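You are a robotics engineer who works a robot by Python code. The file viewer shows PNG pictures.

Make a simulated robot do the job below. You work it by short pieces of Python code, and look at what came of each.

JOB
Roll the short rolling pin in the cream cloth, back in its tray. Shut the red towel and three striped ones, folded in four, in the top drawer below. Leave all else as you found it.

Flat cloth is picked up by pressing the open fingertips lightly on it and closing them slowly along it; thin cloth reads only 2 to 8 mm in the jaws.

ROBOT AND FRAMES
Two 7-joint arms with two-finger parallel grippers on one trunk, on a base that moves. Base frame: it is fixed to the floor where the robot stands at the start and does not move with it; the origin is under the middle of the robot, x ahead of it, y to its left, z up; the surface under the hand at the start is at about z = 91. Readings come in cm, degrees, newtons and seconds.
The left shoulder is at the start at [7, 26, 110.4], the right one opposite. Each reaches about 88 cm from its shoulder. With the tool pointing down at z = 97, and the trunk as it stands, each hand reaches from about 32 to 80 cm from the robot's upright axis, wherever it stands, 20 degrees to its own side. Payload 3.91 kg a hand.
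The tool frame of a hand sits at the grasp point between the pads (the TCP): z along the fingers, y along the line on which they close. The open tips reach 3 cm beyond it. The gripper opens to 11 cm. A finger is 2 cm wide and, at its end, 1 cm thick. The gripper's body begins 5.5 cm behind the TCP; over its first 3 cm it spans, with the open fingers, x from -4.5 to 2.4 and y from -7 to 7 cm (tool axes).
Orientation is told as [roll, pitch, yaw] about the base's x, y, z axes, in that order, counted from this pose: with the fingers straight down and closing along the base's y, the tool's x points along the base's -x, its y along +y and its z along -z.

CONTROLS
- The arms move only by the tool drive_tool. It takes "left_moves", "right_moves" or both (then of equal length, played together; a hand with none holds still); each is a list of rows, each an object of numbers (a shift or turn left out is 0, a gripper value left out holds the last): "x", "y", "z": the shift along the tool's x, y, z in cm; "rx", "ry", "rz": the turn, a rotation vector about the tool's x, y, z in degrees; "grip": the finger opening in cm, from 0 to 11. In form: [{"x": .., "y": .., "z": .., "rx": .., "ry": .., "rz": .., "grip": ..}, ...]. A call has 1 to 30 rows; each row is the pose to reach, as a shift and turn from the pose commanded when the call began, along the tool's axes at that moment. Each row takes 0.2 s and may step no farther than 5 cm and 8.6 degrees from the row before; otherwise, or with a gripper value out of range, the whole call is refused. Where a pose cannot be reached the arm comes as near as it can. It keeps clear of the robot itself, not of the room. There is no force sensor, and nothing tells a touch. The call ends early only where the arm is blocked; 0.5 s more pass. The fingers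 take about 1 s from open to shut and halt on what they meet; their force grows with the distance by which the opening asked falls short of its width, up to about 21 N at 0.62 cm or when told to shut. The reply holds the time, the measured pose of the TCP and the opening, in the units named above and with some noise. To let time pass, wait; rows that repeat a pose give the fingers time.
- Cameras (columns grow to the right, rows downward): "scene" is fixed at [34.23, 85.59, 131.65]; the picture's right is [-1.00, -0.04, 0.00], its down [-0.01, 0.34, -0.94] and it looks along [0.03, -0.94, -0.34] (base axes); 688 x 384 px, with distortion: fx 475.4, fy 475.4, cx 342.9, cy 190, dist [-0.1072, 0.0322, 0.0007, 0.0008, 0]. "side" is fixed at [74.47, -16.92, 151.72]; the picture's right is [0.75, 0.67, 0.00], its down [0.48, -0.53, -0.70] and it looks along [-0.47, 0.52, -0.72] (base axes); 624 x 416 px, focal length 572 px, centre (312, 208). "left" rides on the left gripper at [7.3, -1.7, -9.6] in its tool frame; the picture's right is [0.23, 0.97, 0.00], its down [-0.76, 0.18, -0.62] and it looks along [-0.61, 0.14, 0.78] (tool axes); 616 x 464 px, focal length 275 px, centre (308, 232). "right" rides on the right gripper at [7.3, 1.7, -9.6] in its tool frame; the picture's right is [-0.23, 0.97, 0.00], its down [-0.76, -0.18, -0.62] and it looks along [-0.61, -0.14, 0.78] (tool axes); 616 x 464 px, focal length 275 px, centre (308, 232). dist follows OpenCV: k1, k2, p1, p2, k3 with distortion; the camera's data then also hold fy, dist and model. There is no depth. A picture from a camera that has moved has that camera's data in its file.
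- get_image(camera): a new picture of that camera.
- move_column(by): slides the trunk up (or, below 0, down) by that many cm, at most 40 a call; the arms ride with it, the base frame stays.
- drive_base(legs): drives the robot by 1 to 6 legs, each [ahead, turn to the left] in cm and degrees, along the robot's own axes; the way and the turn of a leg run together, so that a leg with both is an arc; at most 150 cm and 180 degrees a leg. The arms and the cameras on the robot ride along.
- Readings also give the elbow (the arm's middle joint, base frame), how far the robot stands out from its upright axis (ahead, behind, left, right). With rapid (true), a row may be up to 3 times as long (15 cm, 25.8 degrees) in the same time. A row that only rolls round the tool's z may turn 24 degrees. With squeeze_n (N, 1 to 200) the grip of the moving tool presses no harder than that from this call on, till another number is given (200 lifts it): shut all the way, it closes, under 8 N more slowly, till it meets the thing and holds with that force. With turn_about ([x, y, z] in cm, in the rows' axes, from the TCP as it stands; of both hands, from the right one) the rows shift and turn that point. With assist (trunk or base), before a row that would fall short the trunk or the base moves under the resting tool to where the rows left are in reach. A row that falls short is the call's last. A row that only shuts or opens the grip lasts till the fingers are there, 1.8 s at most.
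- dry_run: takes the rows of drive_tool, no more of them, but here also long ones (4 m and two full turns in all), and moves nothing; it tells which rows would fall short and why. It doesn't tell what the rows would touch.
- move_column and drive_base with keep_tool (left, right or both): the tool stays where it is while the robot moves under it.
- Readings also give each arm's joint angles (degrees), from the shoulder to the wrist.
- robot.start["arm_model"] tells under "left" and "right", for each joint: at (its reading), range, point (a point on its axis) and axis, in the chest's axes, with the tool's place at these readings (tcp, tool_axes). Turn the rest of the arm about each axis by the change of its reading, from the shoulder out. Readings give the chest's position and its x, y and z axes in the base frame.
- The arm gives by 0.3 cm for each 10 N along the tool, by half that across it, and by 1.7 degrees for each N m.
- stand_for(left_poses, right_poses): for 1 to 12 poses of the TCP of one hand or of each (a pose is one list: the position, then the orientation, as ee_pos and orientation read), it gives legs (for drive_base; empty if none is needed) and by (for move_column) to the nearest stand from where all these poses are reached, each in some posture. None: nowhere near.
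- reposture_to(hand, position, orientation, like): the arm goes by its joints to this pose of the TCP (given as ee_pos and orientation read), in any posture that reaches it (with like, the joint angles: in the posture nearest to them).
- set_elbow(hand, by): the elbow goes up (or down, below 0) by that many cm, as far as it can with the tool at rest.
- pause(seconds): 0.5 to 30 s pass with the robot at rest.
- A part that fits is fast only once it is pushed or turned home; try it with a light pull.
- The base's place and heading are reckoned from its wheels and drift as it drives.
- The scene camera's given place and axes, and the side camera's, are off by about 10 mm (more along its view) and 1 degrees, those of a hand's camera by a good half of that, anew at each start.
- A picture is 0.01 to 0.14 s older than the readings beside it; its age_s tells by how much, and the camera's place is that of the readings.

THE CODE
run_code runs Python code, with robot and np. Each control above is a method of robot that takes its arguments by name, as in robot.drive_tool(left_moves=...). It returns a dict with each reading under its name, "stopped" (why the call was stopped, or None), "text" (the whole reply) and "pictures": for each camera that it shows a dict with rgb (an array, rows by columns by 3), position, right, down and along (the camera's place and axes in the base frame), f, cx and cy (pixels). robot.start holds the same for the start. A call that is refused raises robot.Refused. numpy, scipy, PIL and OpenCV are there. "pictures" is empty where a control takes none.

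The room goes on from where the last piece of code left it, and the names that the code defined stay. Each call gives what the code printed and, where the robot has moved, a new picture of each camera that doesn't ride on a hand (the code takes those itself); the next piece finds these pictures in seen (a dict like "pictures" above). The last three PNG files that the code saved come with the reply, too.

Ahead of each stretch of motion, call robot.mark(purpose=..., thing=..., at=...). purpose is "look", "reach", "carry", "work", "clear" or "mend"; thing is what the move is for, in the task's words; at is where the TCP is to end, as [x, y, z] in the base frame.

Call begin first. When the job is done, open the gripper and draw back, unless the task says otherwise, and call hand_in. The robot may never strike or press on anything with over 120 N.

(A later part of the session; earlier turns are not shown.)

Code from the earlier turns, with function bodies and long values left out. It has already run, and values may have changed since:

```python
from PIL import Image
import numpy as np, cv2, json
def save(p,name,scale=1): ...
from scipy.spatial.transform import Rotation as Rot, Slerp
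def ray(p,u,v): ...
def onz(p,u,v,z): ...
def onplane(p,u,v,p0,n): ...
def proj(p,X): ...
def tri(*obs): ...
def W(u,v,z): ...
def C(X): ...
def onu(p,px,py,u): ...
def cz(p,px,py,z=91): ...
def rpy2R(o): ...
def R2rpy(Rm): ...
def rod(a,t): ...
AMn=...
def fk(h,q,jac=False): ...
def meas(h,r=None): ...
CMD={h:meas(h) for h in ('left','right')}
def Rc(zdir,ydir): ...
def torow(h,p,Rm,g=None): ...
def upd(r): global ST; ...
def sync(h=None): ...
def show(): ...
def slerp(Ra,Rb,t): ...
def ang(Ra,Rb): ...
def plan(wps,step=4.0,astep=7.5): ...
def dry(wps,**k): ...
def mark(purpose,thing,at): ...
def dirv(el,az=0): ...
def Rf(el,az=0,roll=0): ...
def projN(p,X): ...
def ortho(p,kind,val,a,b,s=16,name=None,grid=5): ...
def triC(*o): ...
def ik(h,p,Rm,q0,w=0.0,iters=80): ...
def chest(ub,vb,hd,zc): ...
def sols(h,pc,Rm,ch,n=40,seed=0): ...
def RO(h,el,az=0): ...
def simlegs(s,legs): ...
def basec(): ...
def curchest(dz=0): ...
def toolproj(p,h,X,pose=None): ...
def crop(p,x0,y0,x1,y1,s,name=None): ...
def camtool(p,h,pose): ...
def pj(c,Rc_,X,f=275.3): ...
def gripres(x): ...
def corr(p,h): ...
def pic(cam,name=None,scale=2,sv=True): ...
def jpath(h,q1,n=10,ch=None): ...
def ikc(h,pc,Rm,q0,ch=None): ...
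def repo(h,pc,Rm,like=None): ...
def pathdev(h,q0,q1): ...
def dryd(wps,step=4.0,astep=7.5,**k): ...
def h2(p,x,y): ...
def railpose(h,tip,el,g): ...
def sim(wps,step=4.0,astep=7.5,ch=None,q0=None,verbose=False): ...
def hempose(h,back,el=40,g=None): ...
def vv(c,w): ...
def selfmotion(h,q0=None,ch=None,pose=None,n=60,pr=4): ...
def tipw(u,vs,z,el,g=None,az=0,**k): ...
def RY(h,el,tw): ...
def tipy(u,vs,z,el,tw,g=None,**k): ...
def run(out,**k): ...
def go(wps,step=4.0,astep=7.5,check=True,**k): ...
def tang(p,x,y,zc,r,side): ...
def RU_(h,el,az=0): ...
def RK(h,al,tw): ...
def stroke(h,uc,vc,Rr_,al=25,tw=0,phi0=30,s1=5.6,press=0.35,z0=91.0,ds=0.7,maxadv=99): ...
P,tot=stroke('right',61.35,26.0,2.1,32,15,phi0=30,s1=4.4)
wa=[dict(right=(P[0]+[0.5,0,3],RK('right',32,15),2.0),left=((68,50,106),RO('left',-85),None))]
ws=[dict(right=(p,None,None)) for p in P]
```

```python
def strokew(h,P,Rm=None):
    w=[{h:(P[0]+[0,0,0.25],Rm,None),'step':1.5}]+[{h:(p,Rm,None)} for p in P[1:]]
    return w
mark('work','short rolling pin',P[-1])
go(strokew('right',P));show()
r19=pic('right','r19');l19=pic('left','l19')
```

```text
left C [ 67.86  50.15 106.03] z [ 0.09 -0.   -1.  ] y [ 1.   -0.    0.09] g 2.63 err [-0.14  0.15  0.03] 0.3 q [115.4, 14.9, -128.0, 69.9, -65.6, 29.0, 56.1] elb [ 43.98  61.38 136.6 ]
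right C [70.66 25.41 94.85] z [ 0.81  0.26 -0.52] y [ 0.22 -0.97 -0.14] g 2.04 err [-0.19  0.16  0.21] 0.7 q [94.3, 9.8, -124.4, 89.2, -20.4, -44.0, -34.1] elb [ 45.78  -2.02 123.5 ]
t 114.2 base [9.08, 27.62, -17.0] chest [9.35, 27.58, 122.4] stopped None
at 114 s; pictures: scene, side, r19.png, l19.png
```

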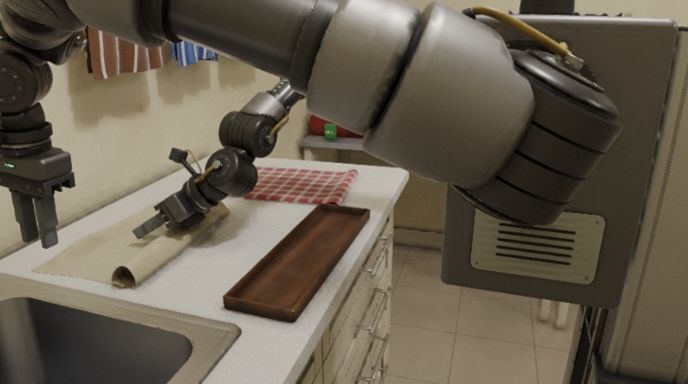

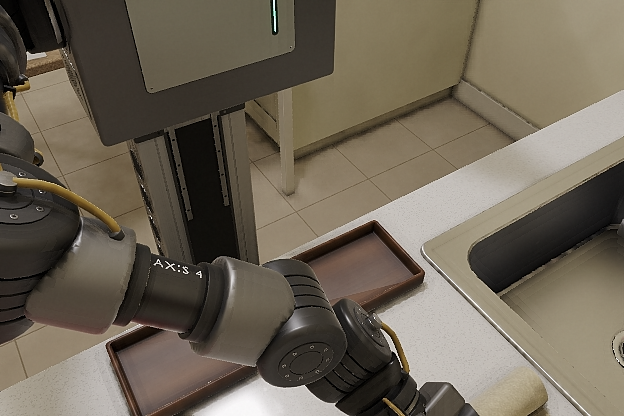

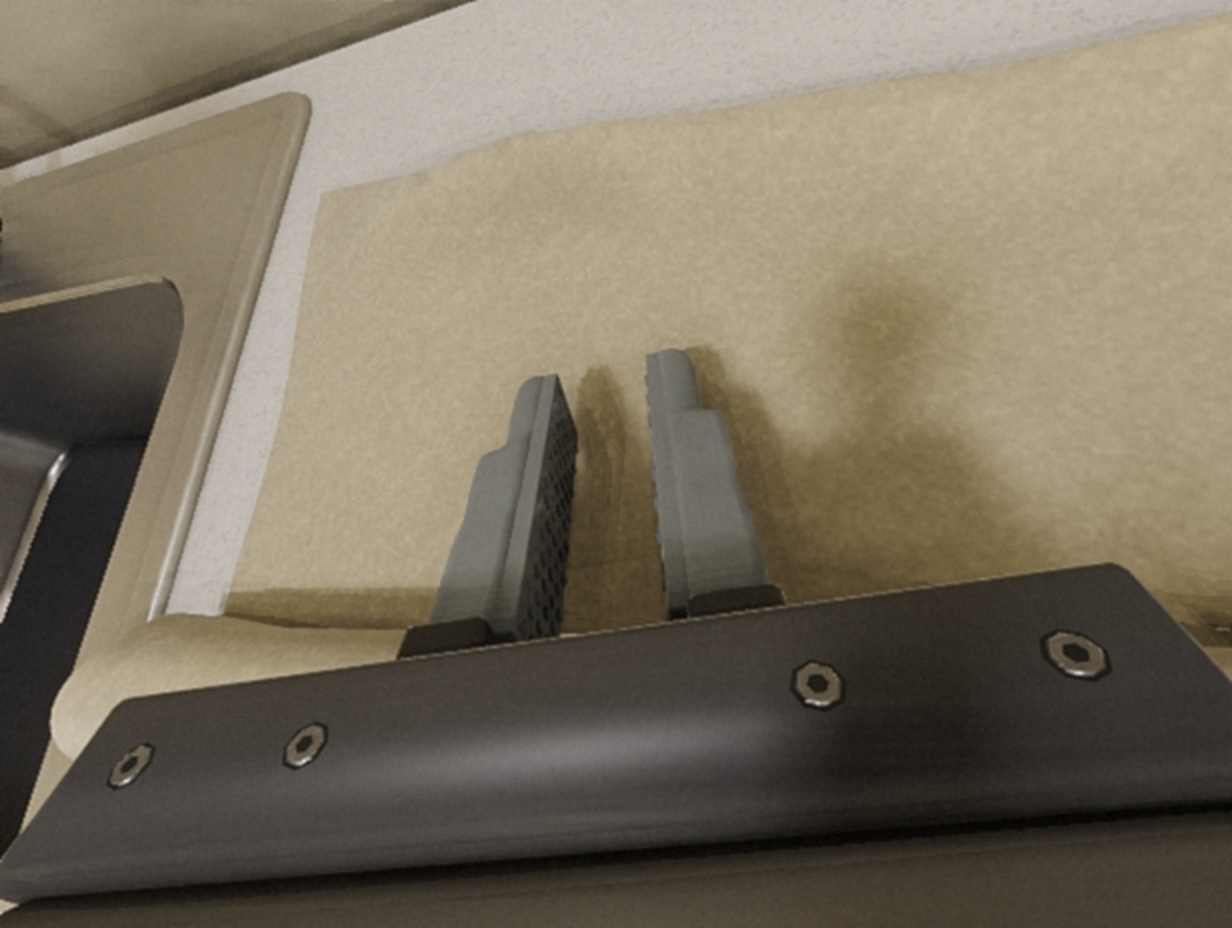

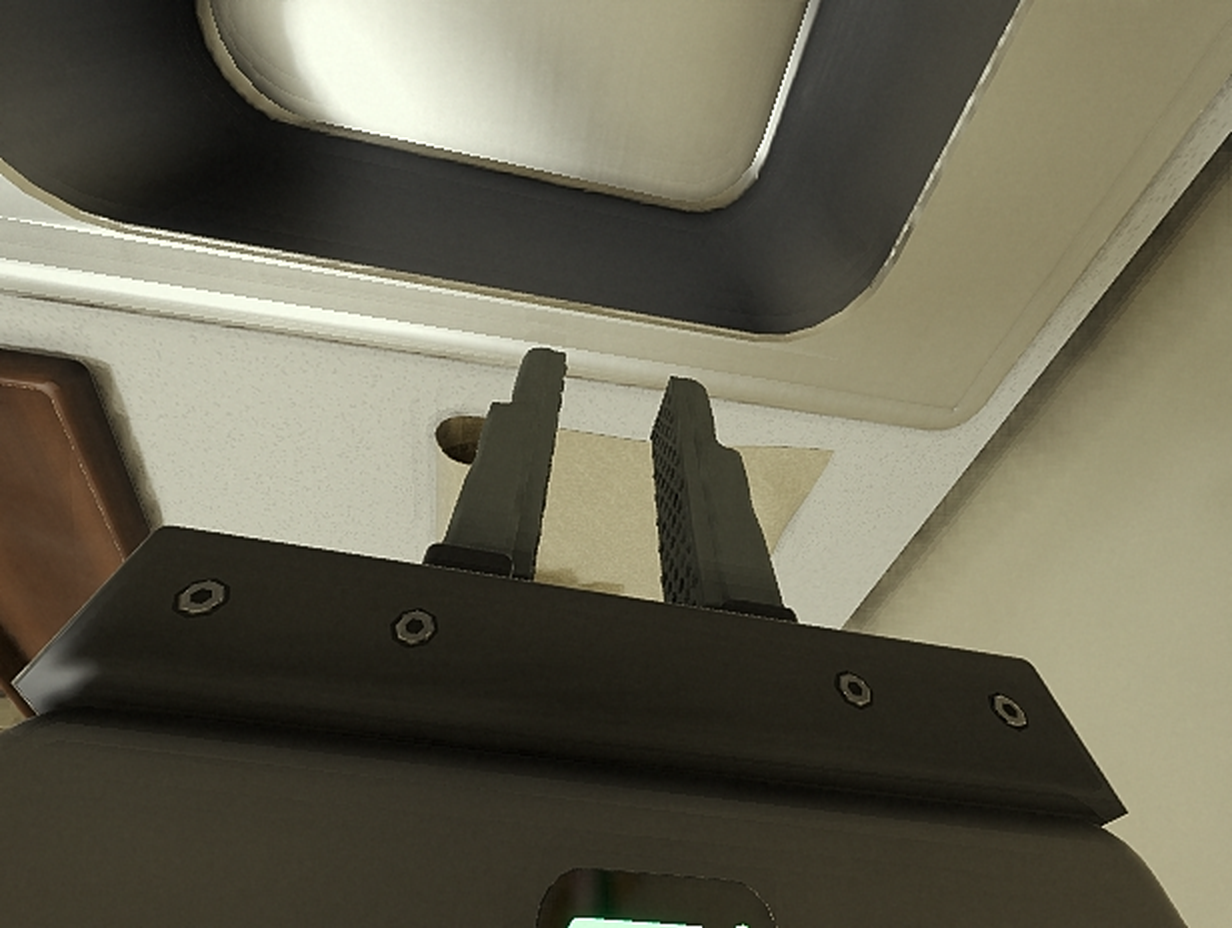

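```python
print('L near',tang(l19,437,470,93.2,2.15,-1),tang(l19,438,530,93.2,2.15,-1),'far corner',cz(*h2(l19,833,450),91.2))
print('R far',tang(r19,200,616,93.2,2.15,1),tang(r19,390,630,93.2,2.15,1),'corner',cz(*h2(r19,321,193),91.2))
Image.fromarray(np.hstack([crop(seen['scene'],95,240,175,300,10),crop(l19,205,190,265,250,10)])).save('a.png')
ortho(seen['scene'],'top',93.2,(0,50),(50,92),16,'b');
```

```text
L near (np.float64(64.62), np.float64(38.1)) (np.float64(64.83), np.float64(33.7)) far corner [84.46 41.66 91.2 ]
R far (np.float64(64.32), np.float64(38.3)) (np.float64(64.58), np.float64(31.4)) corner [83.87 41.26 91.2 ]
at 114 s; pictures: a.png, b.png
```

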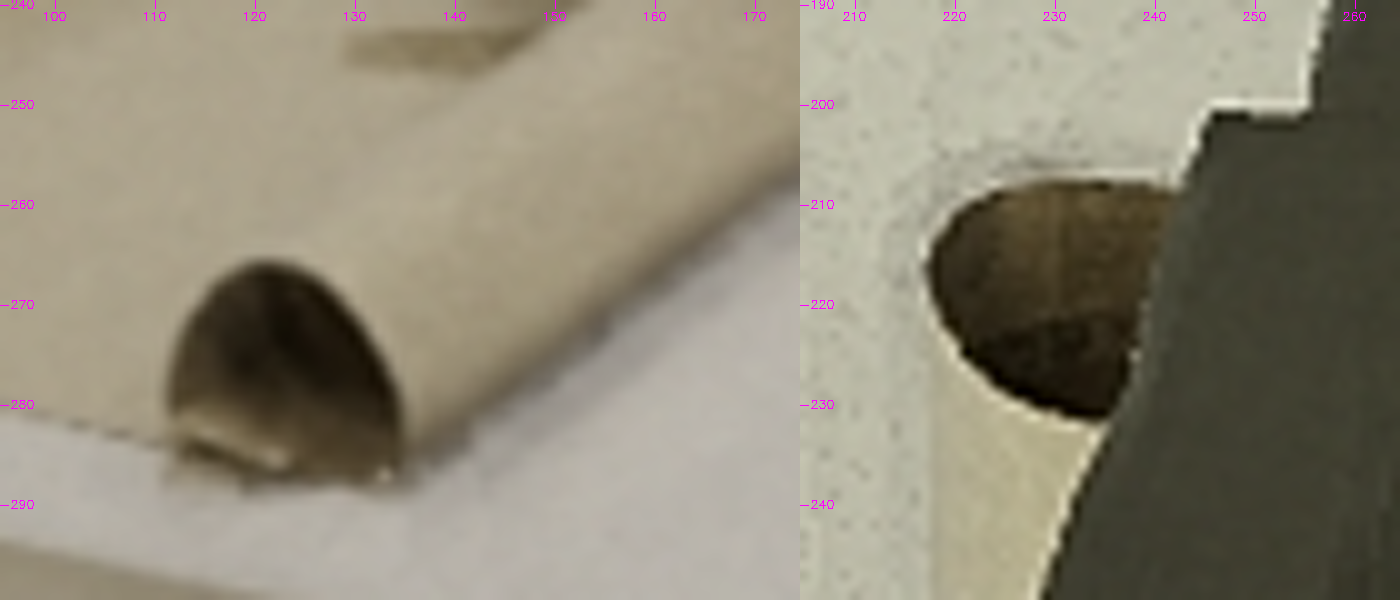

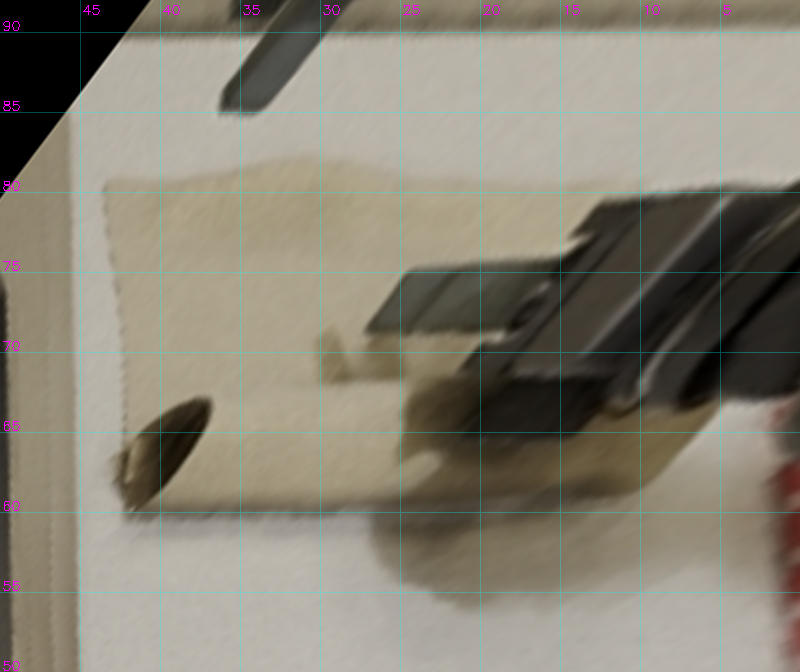

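```python
def upsols(h,p_,Rm,ch):
    out=[]
    for j3 in(-140,-125,-110,-95):
        for j1 in (95,120):
            q,e=ikc(h,p_,Rm,[j1,5,j3,95,-45,-50,10],ch)
            if e<0.1:
                m=AMn[h];mg=np.minimum(q-m['rg'][:,0],m['rg'][:,1]-q).min();el=C(ch[0]+ch[1]@fk(h,q)[2][3]);out.append((round(mg),q.round().tolist(),round(el[2])))
    return sorted(out,reverse=True)[:1]
for dz in(0,-7,-14):
  for al,tw in((15,0),(15,8),(20,0)):
    P,tot=stroke('right',65,26.3,2.2,al,tw,phi0=45)
    print(dz,al,tw,upsols('right',P[0],RK('right',al,tw),curchest(dz)),upsols('right',P[-1],RK('right',al,tw),curchest(dz)))
```

```text
0 15 0 [(0, [65.0, 5.0, -85.0, 99.0, -84.0, -99.0, -12.0], 107)] [(16, [91.0, -5.0, -131.0, 70.0, -28.0, -59.0, -23.0], 121)]
0 15 8 [(22, [86.0, 5.0, -115.0, 105.0, -62.0, -86.0, -2.0], 118)] [(9, [93.0, -1.0, -138.0, 75.0, -10.0, -56.0, -32.0], 122)]
0 20 0 [(0, [100.0, -20.0, -138.0, 100.0, -84.0, -57.0, 50.0], 126)] [(19, [90.0, -4.0, -128.0, 69.0, -31.0, -54.0, -24.0], 121)]
-7 15 0 [] [(21, [97.0, -2.0, -124.0, 76.0, -37.0, -58.0, -21.0], 118)]
-7 15 8 [(0, [109.0, -17.0, -137.0, 110.0, -84.0, -64.0, 54.0], 125)] [(17, [99.0, 2.0, -130.0, 81.0, -18.0, -55.0, -31.0], 120)]
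-7 20 0 [(0, [110.0, -17.0, -132.0, 107.0, -84.0, -52.0, 49.0], 126)] [(21, [97.0, -2.0, -121.0, 74.0, -40.0, -52.0, -22.0], 118)]
-14 15 0 [(0, [121.0, -20.0, -133.0, 111.0, -84.0, -48.0, 54.0], 125)] [(23, [103.0, -0.0, -118.0, 79.0, -45.0, -55.0, -19.0], 116)]
-14 15 8 [(3, [118.0, -11.0, -129.0, 116.0, -81.0, -59.0, 45.0], 124)] [(25, [105.0, 5.0, -122.0, 85.0, -28.0, -52.0, -30.0], 116)]
-14 20 0 [(2, [120.0, -13.0, -126.0, 111.0, -82.0, -46.0, 43.0], 125)] [(23, [103.0, 0.0, -115.0, 77.0, -48.0, -49.0, -21.0], 116)]
at 114 s; pictures: none, as the robot has not moved
```

```python
P,tot=stroke('right',65.2,26.5,2.2,22,12,phi0=50,s1=4.5)
print(upsols('right',P[0],RK('right',22,12),curchest()),upsols('right',P[-1],RK('right',22,12),curchest()))
c0=C(CMD['right'][0])
w=[dict(right=(c0+[-0.3,0,2.6],None,None),step=1.4),dict(right=(P[0]+[0.8,0,3.2],RK('right',24,12),3))]
sim(w)
mark('reach','short rolling pin',P[0])
go(w);show()
r20=pic('right','r20');l20=pic('left','l20',sv=False)
ortho(r20,'top',93.2,(5,47),(55,90),24,'a',grid=2);
```

```text
[(23, [95.0, 6.0, -124.0, 109.0, -41.0, -74.0, -12.0], 124)] [(15, [93.0, 4.0, -132.0, 79.0, -10.0, -49.0, -36.0], 123)]
right rows 5 ikerr 0.0 margin 23 min z elbow 123 w5 112 w6 106 max u w5 54 w6 55 end q [  93.   11. -112.  110.  -50.  -70.  -15.] elb [ 46.  -2. 123.]
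left C [ 67.91  50.14 105.97] z [ 0.09 -0.   -1.  ] y [ 1.   -0.    0.09] g 2.63 err [-0.09  0.14 -0.03] 0.2 q [115.2, 14.9, -128.0, 69.9, -65.5, 28.9, 56.2] elb [ 43.98  61.38 136.6 ]
right C [61.81 25.97 99.58] z [ 0.89  0.22 -0.4 ] y [ 0.2  -0.98 -0.09] g 3.03 err [-0.09  0.07  0.06] 0.6 q [93.5, 10.6, -113.1, 110.0, -48.9, -69.3, -15.2] elb [ 45.71  -2.14 123.6 ]
t 115.7 base [9.08, 27.62, -17.0] chest [9.41, 27.56, 122.51] stopped None
at 116 s; pictures: scene, side, r20.png, a.png
```

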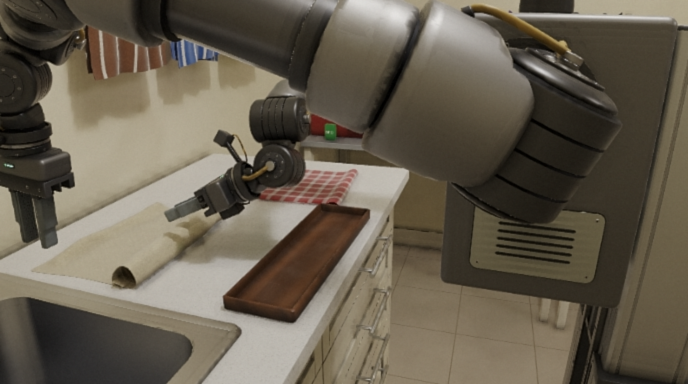

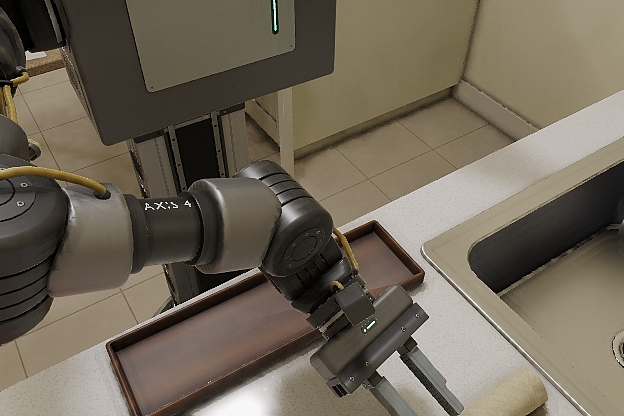

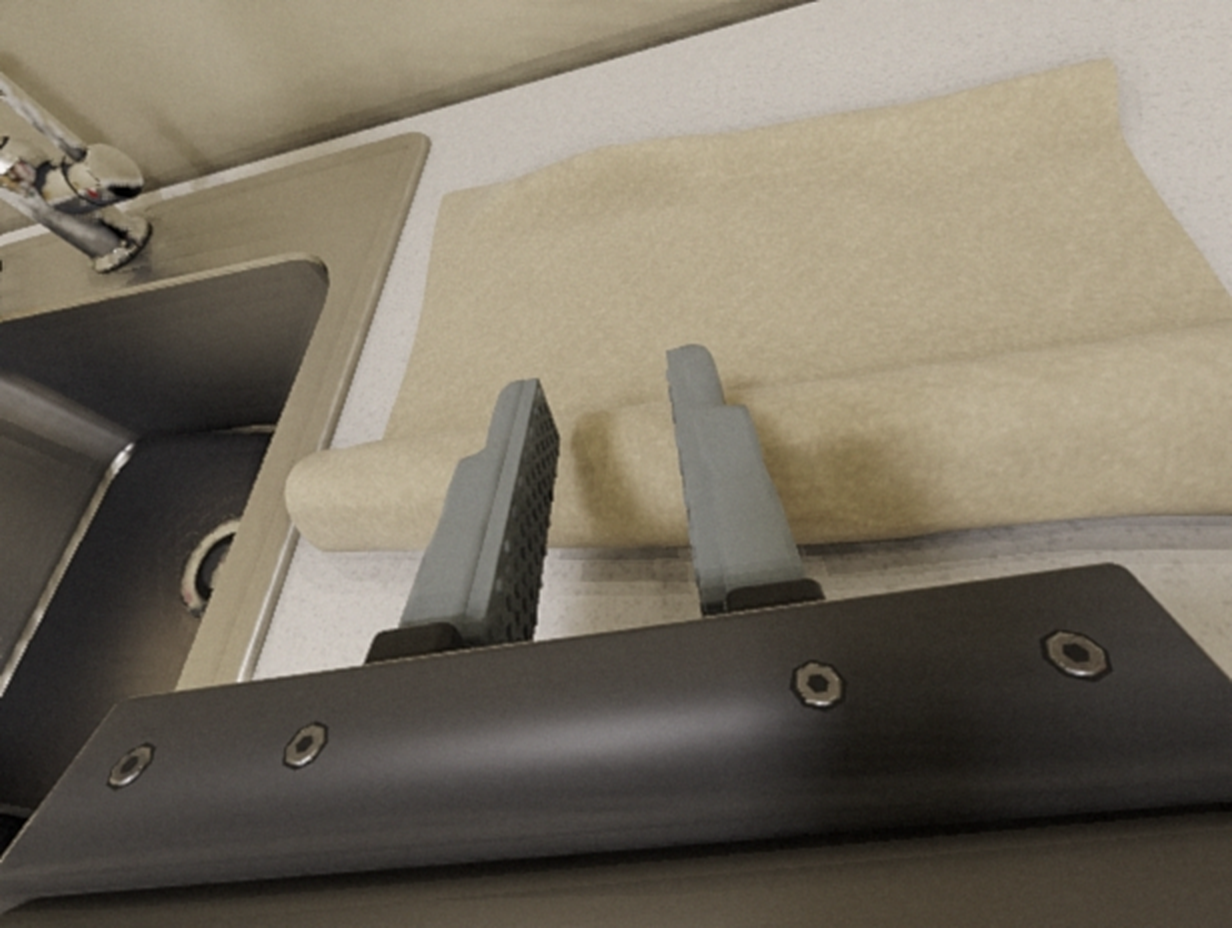

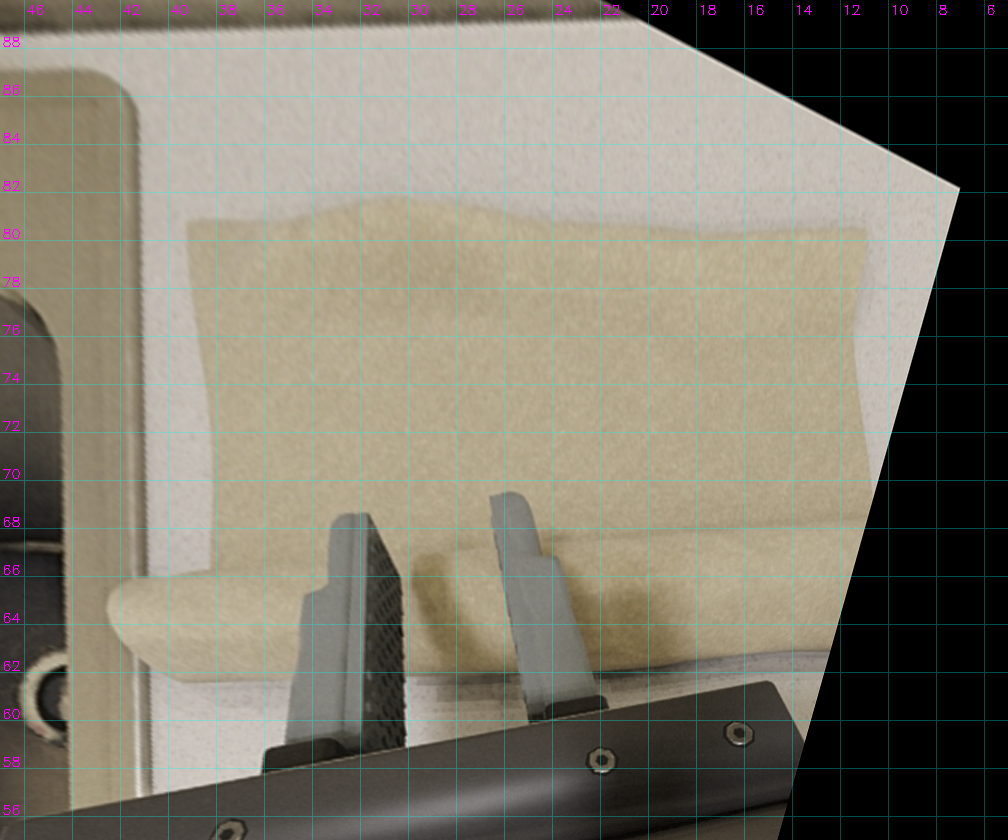

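```python
P,tot=stroke('right',64.5,29,2.2,22,12,phi0=45,s1=4.6,press=0.45);print(tot)
w=strokew('right',P,RK('right',22,12));w[0]['right']=(w[0]['right'][0],w[0]['right'][1],1.5)
sim(w)
mark('work','short rolling pin',P[-1])
go(w);show()
r21=pic('right','r21');l21=pic('left','l21')
```

```text
7.172615317439641
right rows 14 ikerr 0.0 margin 9 min z elbow 121 w5 109 w6 102 max u w5 55 w6 57 end q [  96.   -3. -138.   78.  -15.  -49.  -24.] elb [ 46.   6. 124.]
left C [ 67.91  50.14 105.95] z [ 0.09 -0.   -1.  ] y [ 1.   -0.    0.09] g 2.63 err [-0.09  0.14 -0.05] 0.3 q [115.3, 14.9, -128.0, 69.9, -65.5, 29.0, 56.1] elb [ 43.98  61.38 136.6 ]
right C [74.29 28.58 95.29] z [ 0.9   0.21 -0.38] y [ 0.2  -0.98 -0.08] g 1.44 err [-0.07  0.19  0.17] 0.6 q [91.1, 2.7, -126.6, 78.6, -13.8, -50.5, -38.8] elb [ 46.03   2.72 121.3 ]
t 118.8 base [9.08, 27.62, -17.0] chest [9.42, 27.57, 122.41] stopped None
at 119 s; pictures: scene, side, r21.png, l21.png
```

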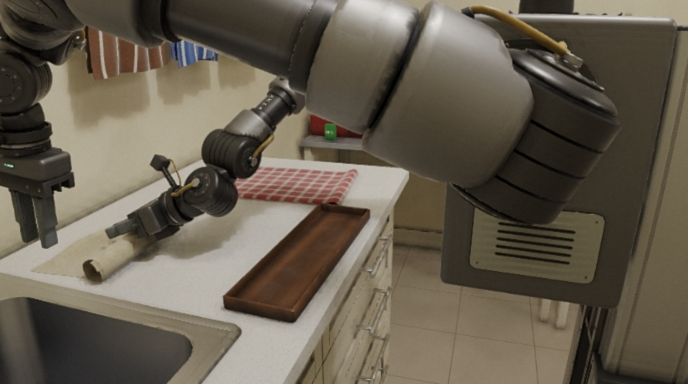

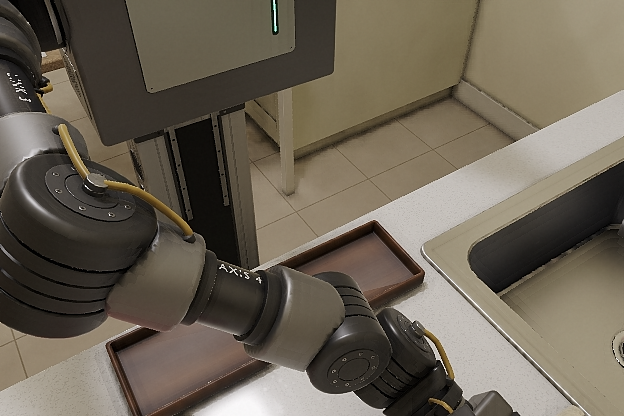

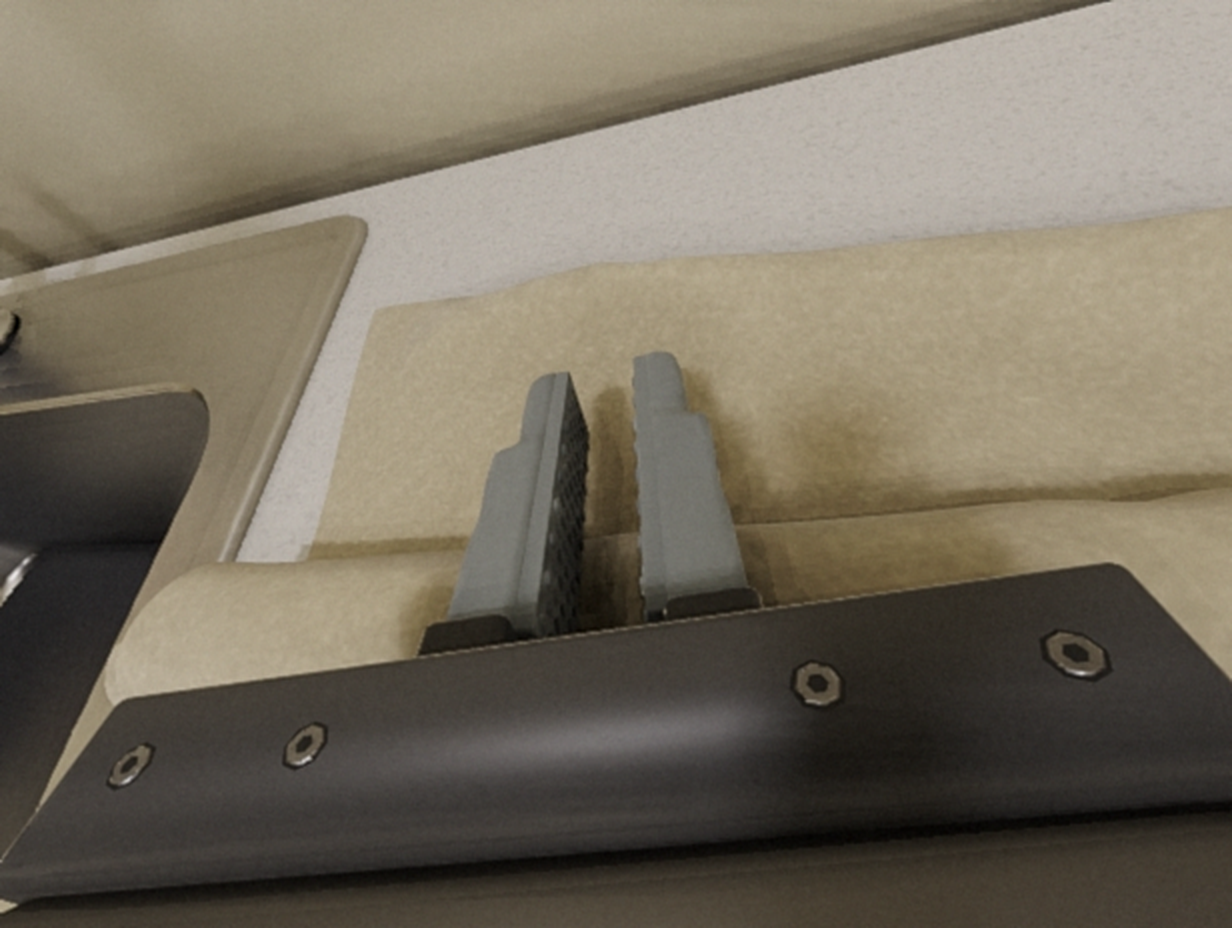

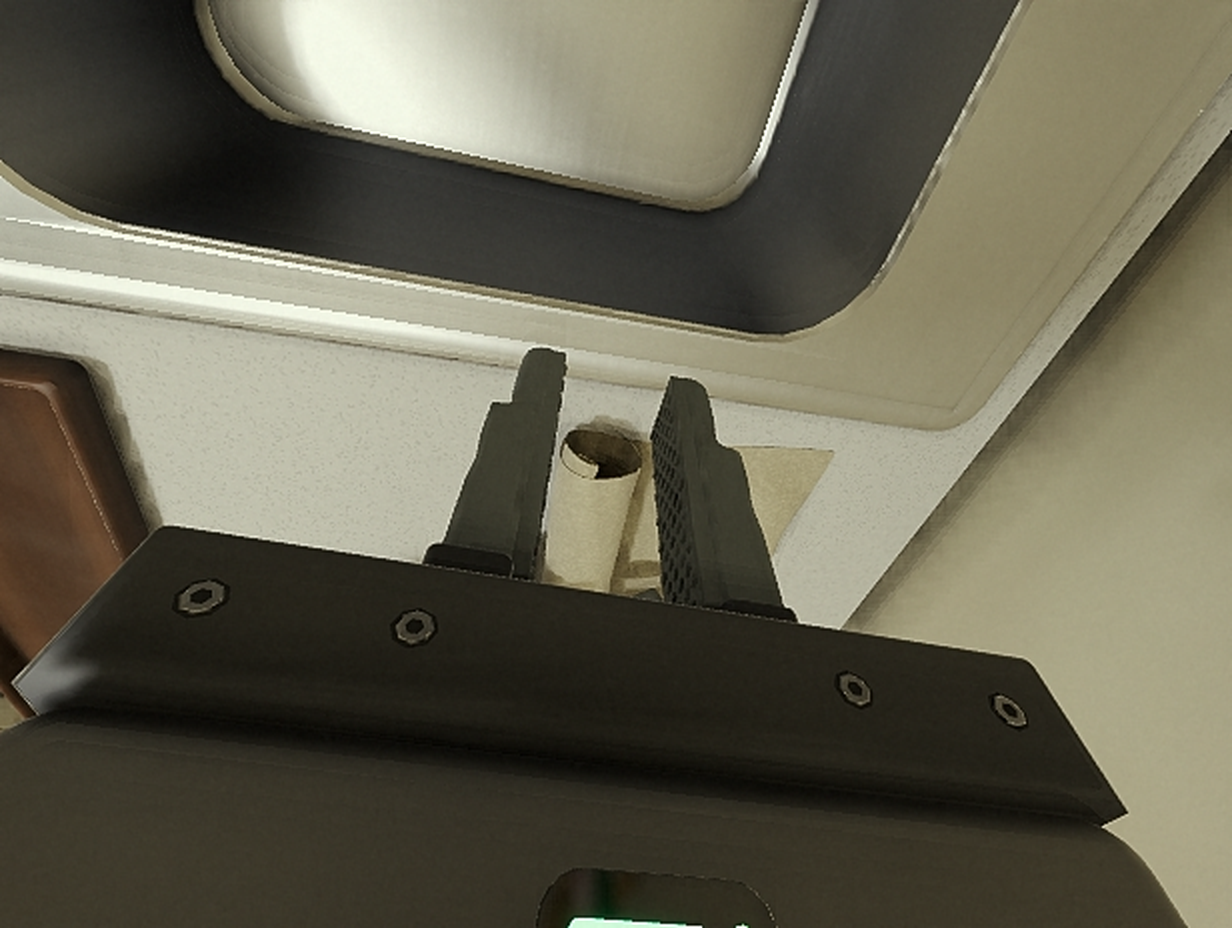

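```python
print('L near',tang(l21,557,480,93.2,2.2,-1),tang(l21,550,560,93.2,2.2,-1),'far',tang(l21,635,490,93.2,2.2,1),tang(l21,613,570,93.2,2.2,1))
print('R far',tang(r21,300,562,93.2,2.2,1),tang(r21,800,520,93.2,2.2,1),tang(r21,1200,492,93.2,2.2,1))
P,tot=stroke('right',71.3,27.5,2.25,20,8,phi0=45,s1=4.8,press=0.45)
c0=C(CMD['right'][0])
w=[dict(right=(c0+[-0.3,0,2.2],None,None),step=1.2),dict(right=(P[0]+[0.6,0,2.4],RK('right',20,8),None))]
sim(w+strokew('right',P))
mark('reach','short rolling pin',P[0])
go(w);show()
r22=pic('right','r22',sv=False);l22=pic('left','l22',sv=False)
ortho(r22,'top',93.25,(5,47),(60,90),24,'a',grid=2);crop(l22,265,195,345,275,10,'b');
```

```text
L near (np.float64(70.89), np.float64(38.5)) (np.float64(71.55), np.float64(32.1)) far (np.float64(70.67), np.float64(38.5)) (np.float64(71.01), np.float64(31.7))
R far (np.float64(70.32), np.float64(38.1)) (np.float64(71.37), np.float64(24.9)) (np.float64(71.81), np.float64(18.0))
right rows 17 ikerr 0.0 margin 17 min z elbow 119 w5 107 w6 102 max u w5 60 w6 64 end q [  88.   -3. -130.   58.  -12.  -40.  -39.] elb [ 46.   6. 119.]
left C [ 67.91  50.09 106.  ] z [ 0.09 -0.   -1.  ] y [ 1.   -0.    0.09] g 2.63 err [-0.09  0.09  0.  ] 0.2 q [115.3, 14.9, -128.0, 69.8, -65.6, 29.1, 56.1] elb [ 43.98  61.38 136.6 ]
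right C [67.77 27.11 98.8 ] z [ 0.93  0.14 -0.35] y [ 0.13 -0.99 -0.05] g 1.44 err [-0.07  0.01  0.05] 0.5 q [90.7, 8.3, -114.6, 96.4, -32.5, -68.0, -32.6] elb [ 45.92  -0.63 121.6 ]
t 120.1 base [9.08, 27.62, -17.0] chest [9.39, 27.51, 122.41] stopped None
at 120 s; pictures: scene, side, a.png, b.png
```

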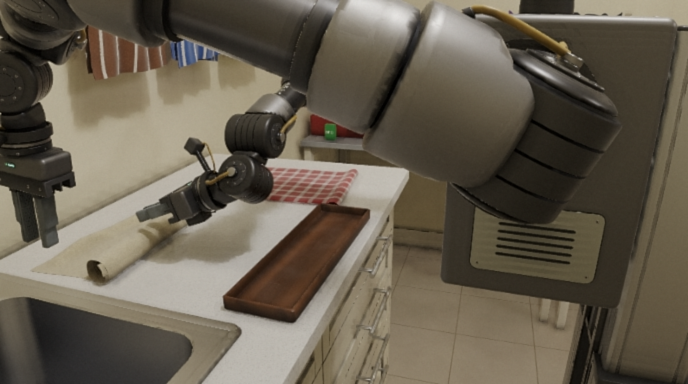

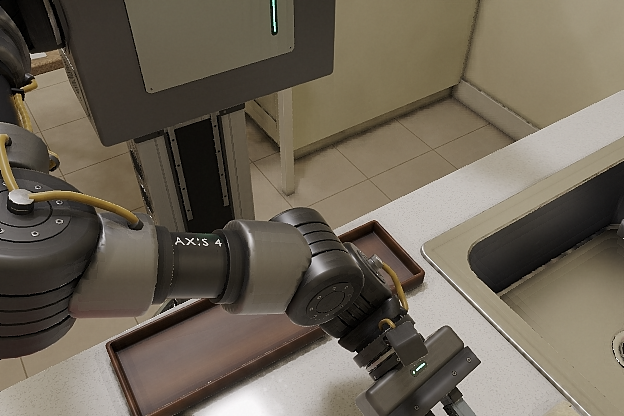

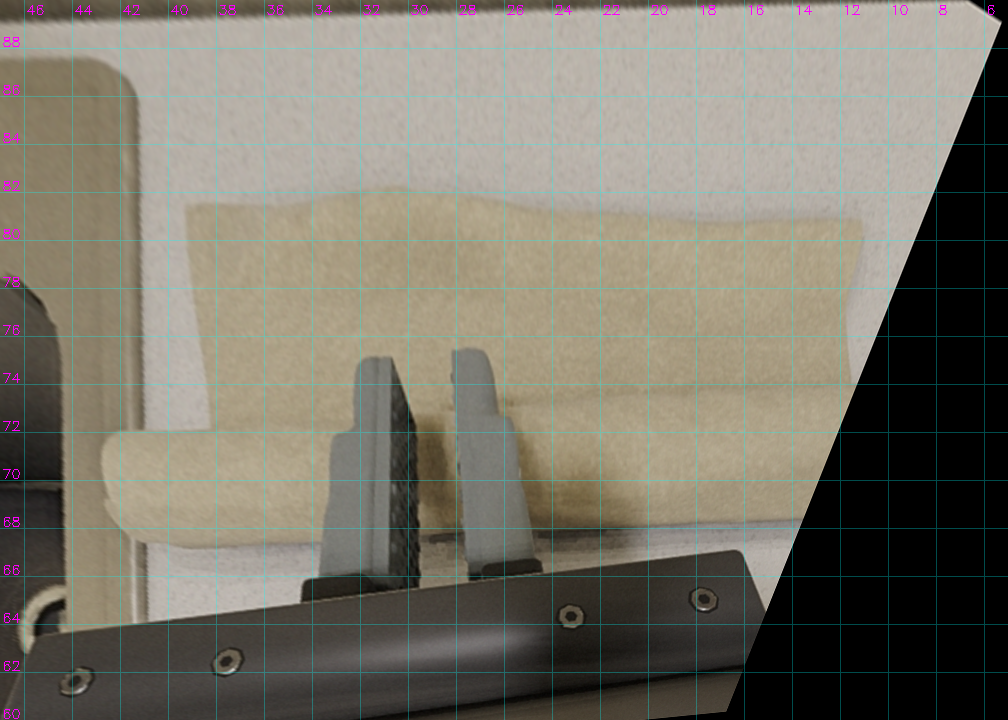

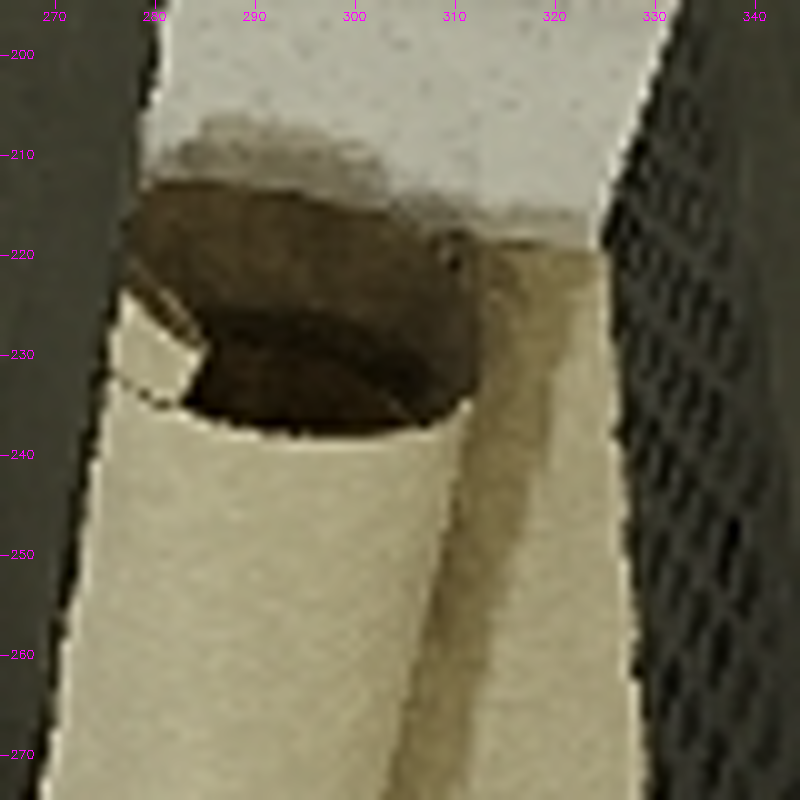

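```python
P,tot=stroke('right',70.4,28.5,2.25,20,8,phi0=45,s1=5.0,press=0.45);print(tot)
mark('work','short rolling pin',P[-1])
go(strokew('right',P));show()
l23=pic('left','l23',sv=False)
P,tot=stroke('right',77.2,28,2.3,20,4,phi0=45,s1=4.8,press=0.45)
c0=C(CMD['right'][0])
w=[dict(right=(c0+[-0.3,0,2.2],None,None),step=1.2),dict(right=(P[0]+[0.6,0,2.4],RK('right',20,4),None))]
sim(w+strokew('right',P))
go(w);show()
r24=pic('right','r24',sv=False);l24=pic('left','l24')
ortho(r24,'top',93.3,(5,47),(65,92),24,'a',grid=2);
```

```text
7.552544031041707
left C [ 67.9   50.15 105.97] z [ 0.09 -0.   -1.  ] y [ 1.   -0.    0.09] g 2.63 err [-0.1   0.15 -0.03] 0.3 q [115.4, 14.9, -128.0, 69.8, -65.6, 29.1, 56.1] elb [ 43.98  61.38 136.5 ]
right C [80.84 28.29 95.28] z [ 0.93  0.14 -0.35] y [ 0.13 -0.99 -0.04] g 1.44 err [-0.12  0.2   0.12] 0.5 q [86.7, -2.3, -124.7, 58.5, -13.2, -42.0, -44.0] elb [ 45.73   6.06 118.3 ]
t 123.1 base [9.08, 27.62, -17.0] chest [9.41, 27.58, 122.28] stopped None
right rows 17 ikerr 0.0 margin 6 min z elbow 112 w5 105 w6 102 max u w5 63 w6 70 end q [  74.  -17. -108.   10.   -8.  -20.  -69.] elb [ 42.  16. 112.]
left C [ 67.95  50.15 105.92] z [ 0.09 -0.   -1.  ] y [ 1.   -0.    0.09] g 2.63 err [-0.05  0.15 -0.08] 0.2 q [115.3, 14.9, -128.0, 69.9, -65.5, 29.0, 56.2] elb [ 43.98  61.38 136.6 ]
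right C [73.66 27.9  98.76] z [ 0.93  0.07 -0.35] y [ 0.07 -1.   -0.02] g 1.44 err [-0.09  0.1  -0.06] 0.5 q [89.8, 3.6, -114.4, 81.0, -30.6, -60.5, -36.4] elb [ 46.11   2.43 121.1 ]
t 124.4 base [9.08, 27.62, -17.0] chest [9.47, 27.55, 122.46] stopped None
at 124 s; pictures: scene, side, l24.png, a.png
```

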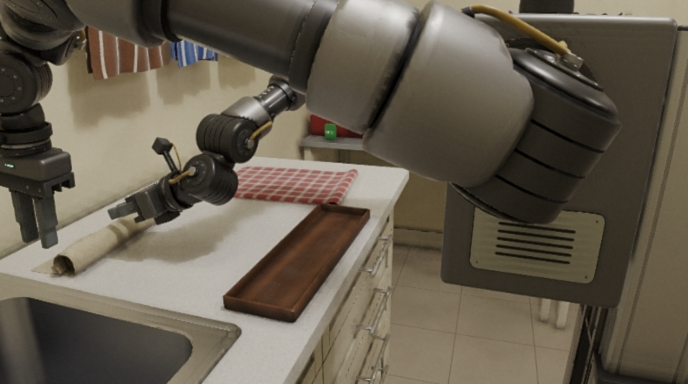

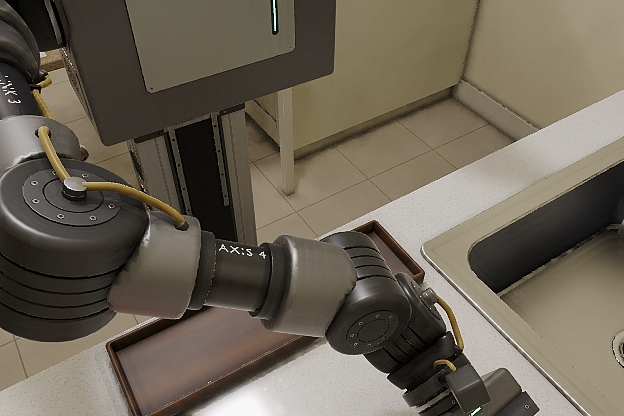

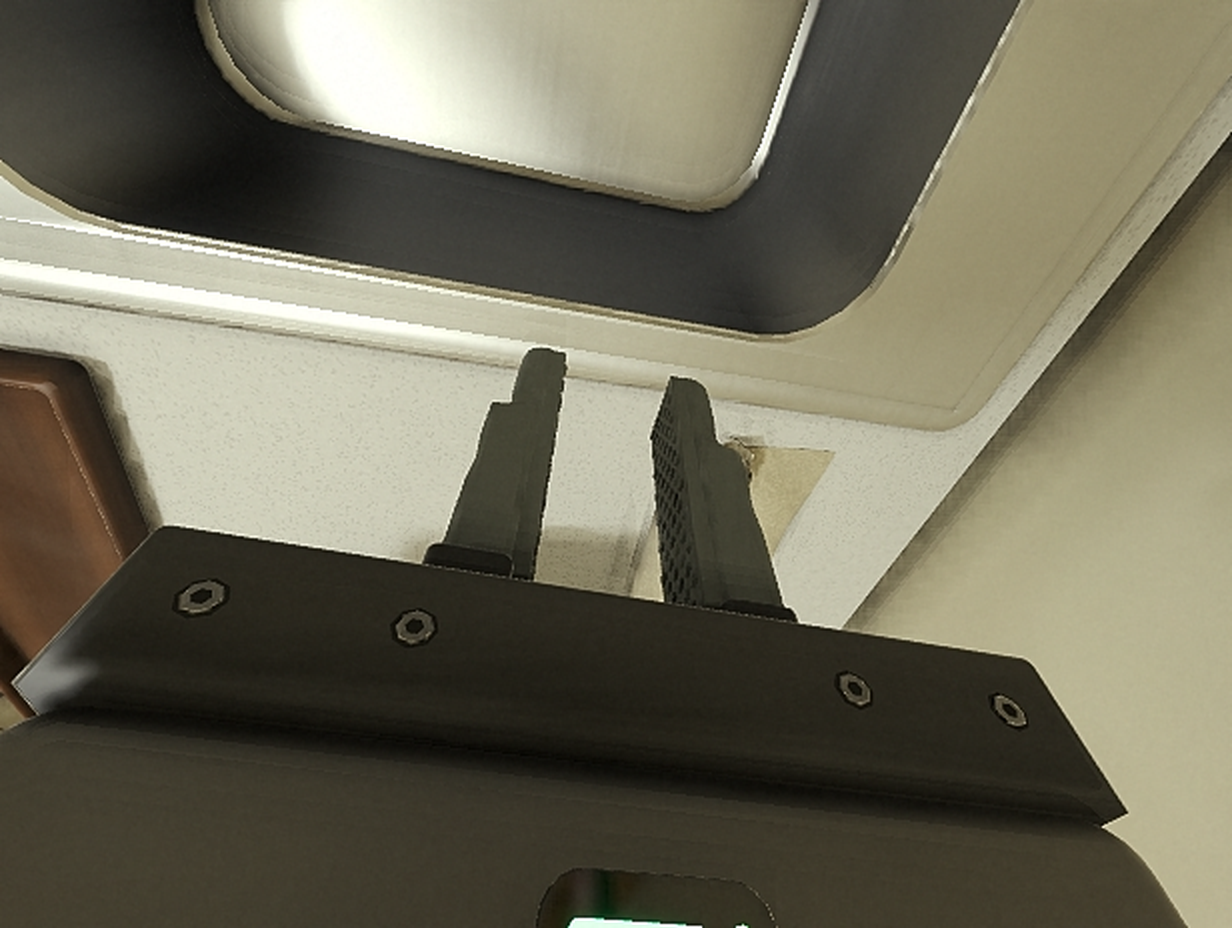

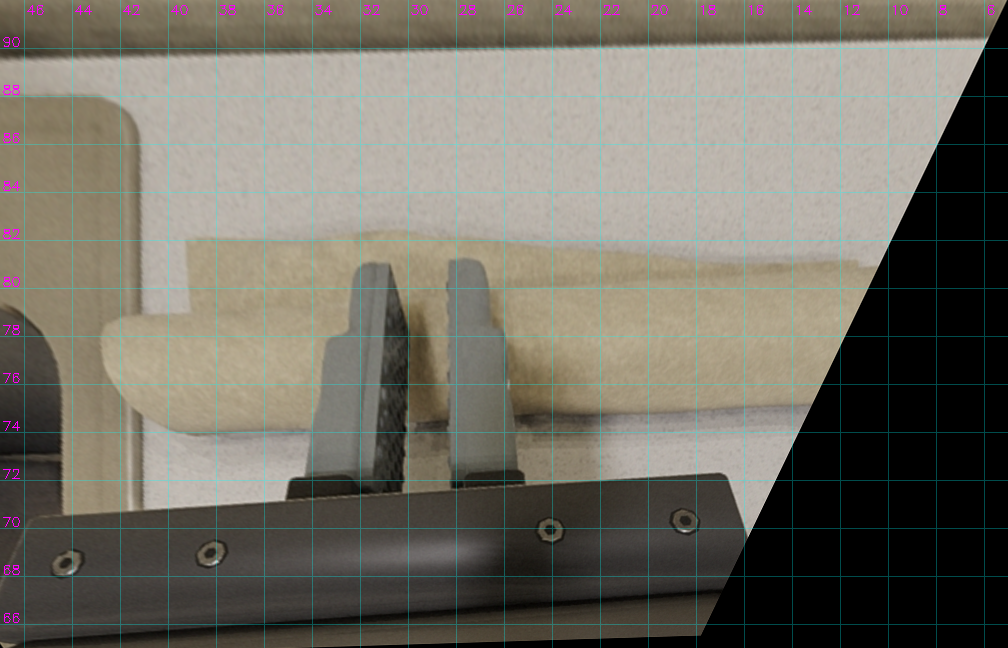

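```python
P,tot=stroke('right',77.1,28,2.3,20,4,phi0=45,s1=4.8,press=0.45,maxadv=6.9);print(tot)
mark('work','short rolling pin',P[-1])
go(strokew('right',P));show()
l25=pic('left','l25');r25=pic('right','r25')
```

```text
6.9
left C [ 67.88  50.17 106.  ] z [ 0.09 -0.   -1.  ] y [ 1.   -0.    0.09] g 2.63 err [-0.12  0.17  0.  ] 0.3 q [115.3, 14.9, -128.0, 69.9, -65.5, 29.0, 56.2] elb [ 43.98  61.38 136.6 ]
right C [86.34 27.97 95.65] z [ 0.94  0.07 -0.35] y [ 0.07 -1.   -0.02] g 1.44 err [-0.05  0.18  0.16] 0.3 q [80.2, -12.0, -122.9, 28.5, -13.9, -27.4, -49.5] elb [ 43.98  12.43 114.6 ]
t 127.2 base [9.08, 27.62, -17.0] chest [9.38, 27.6, 122.47] stopped None
at 127 s; pictures: scene, side, l25.png, r25.png
```

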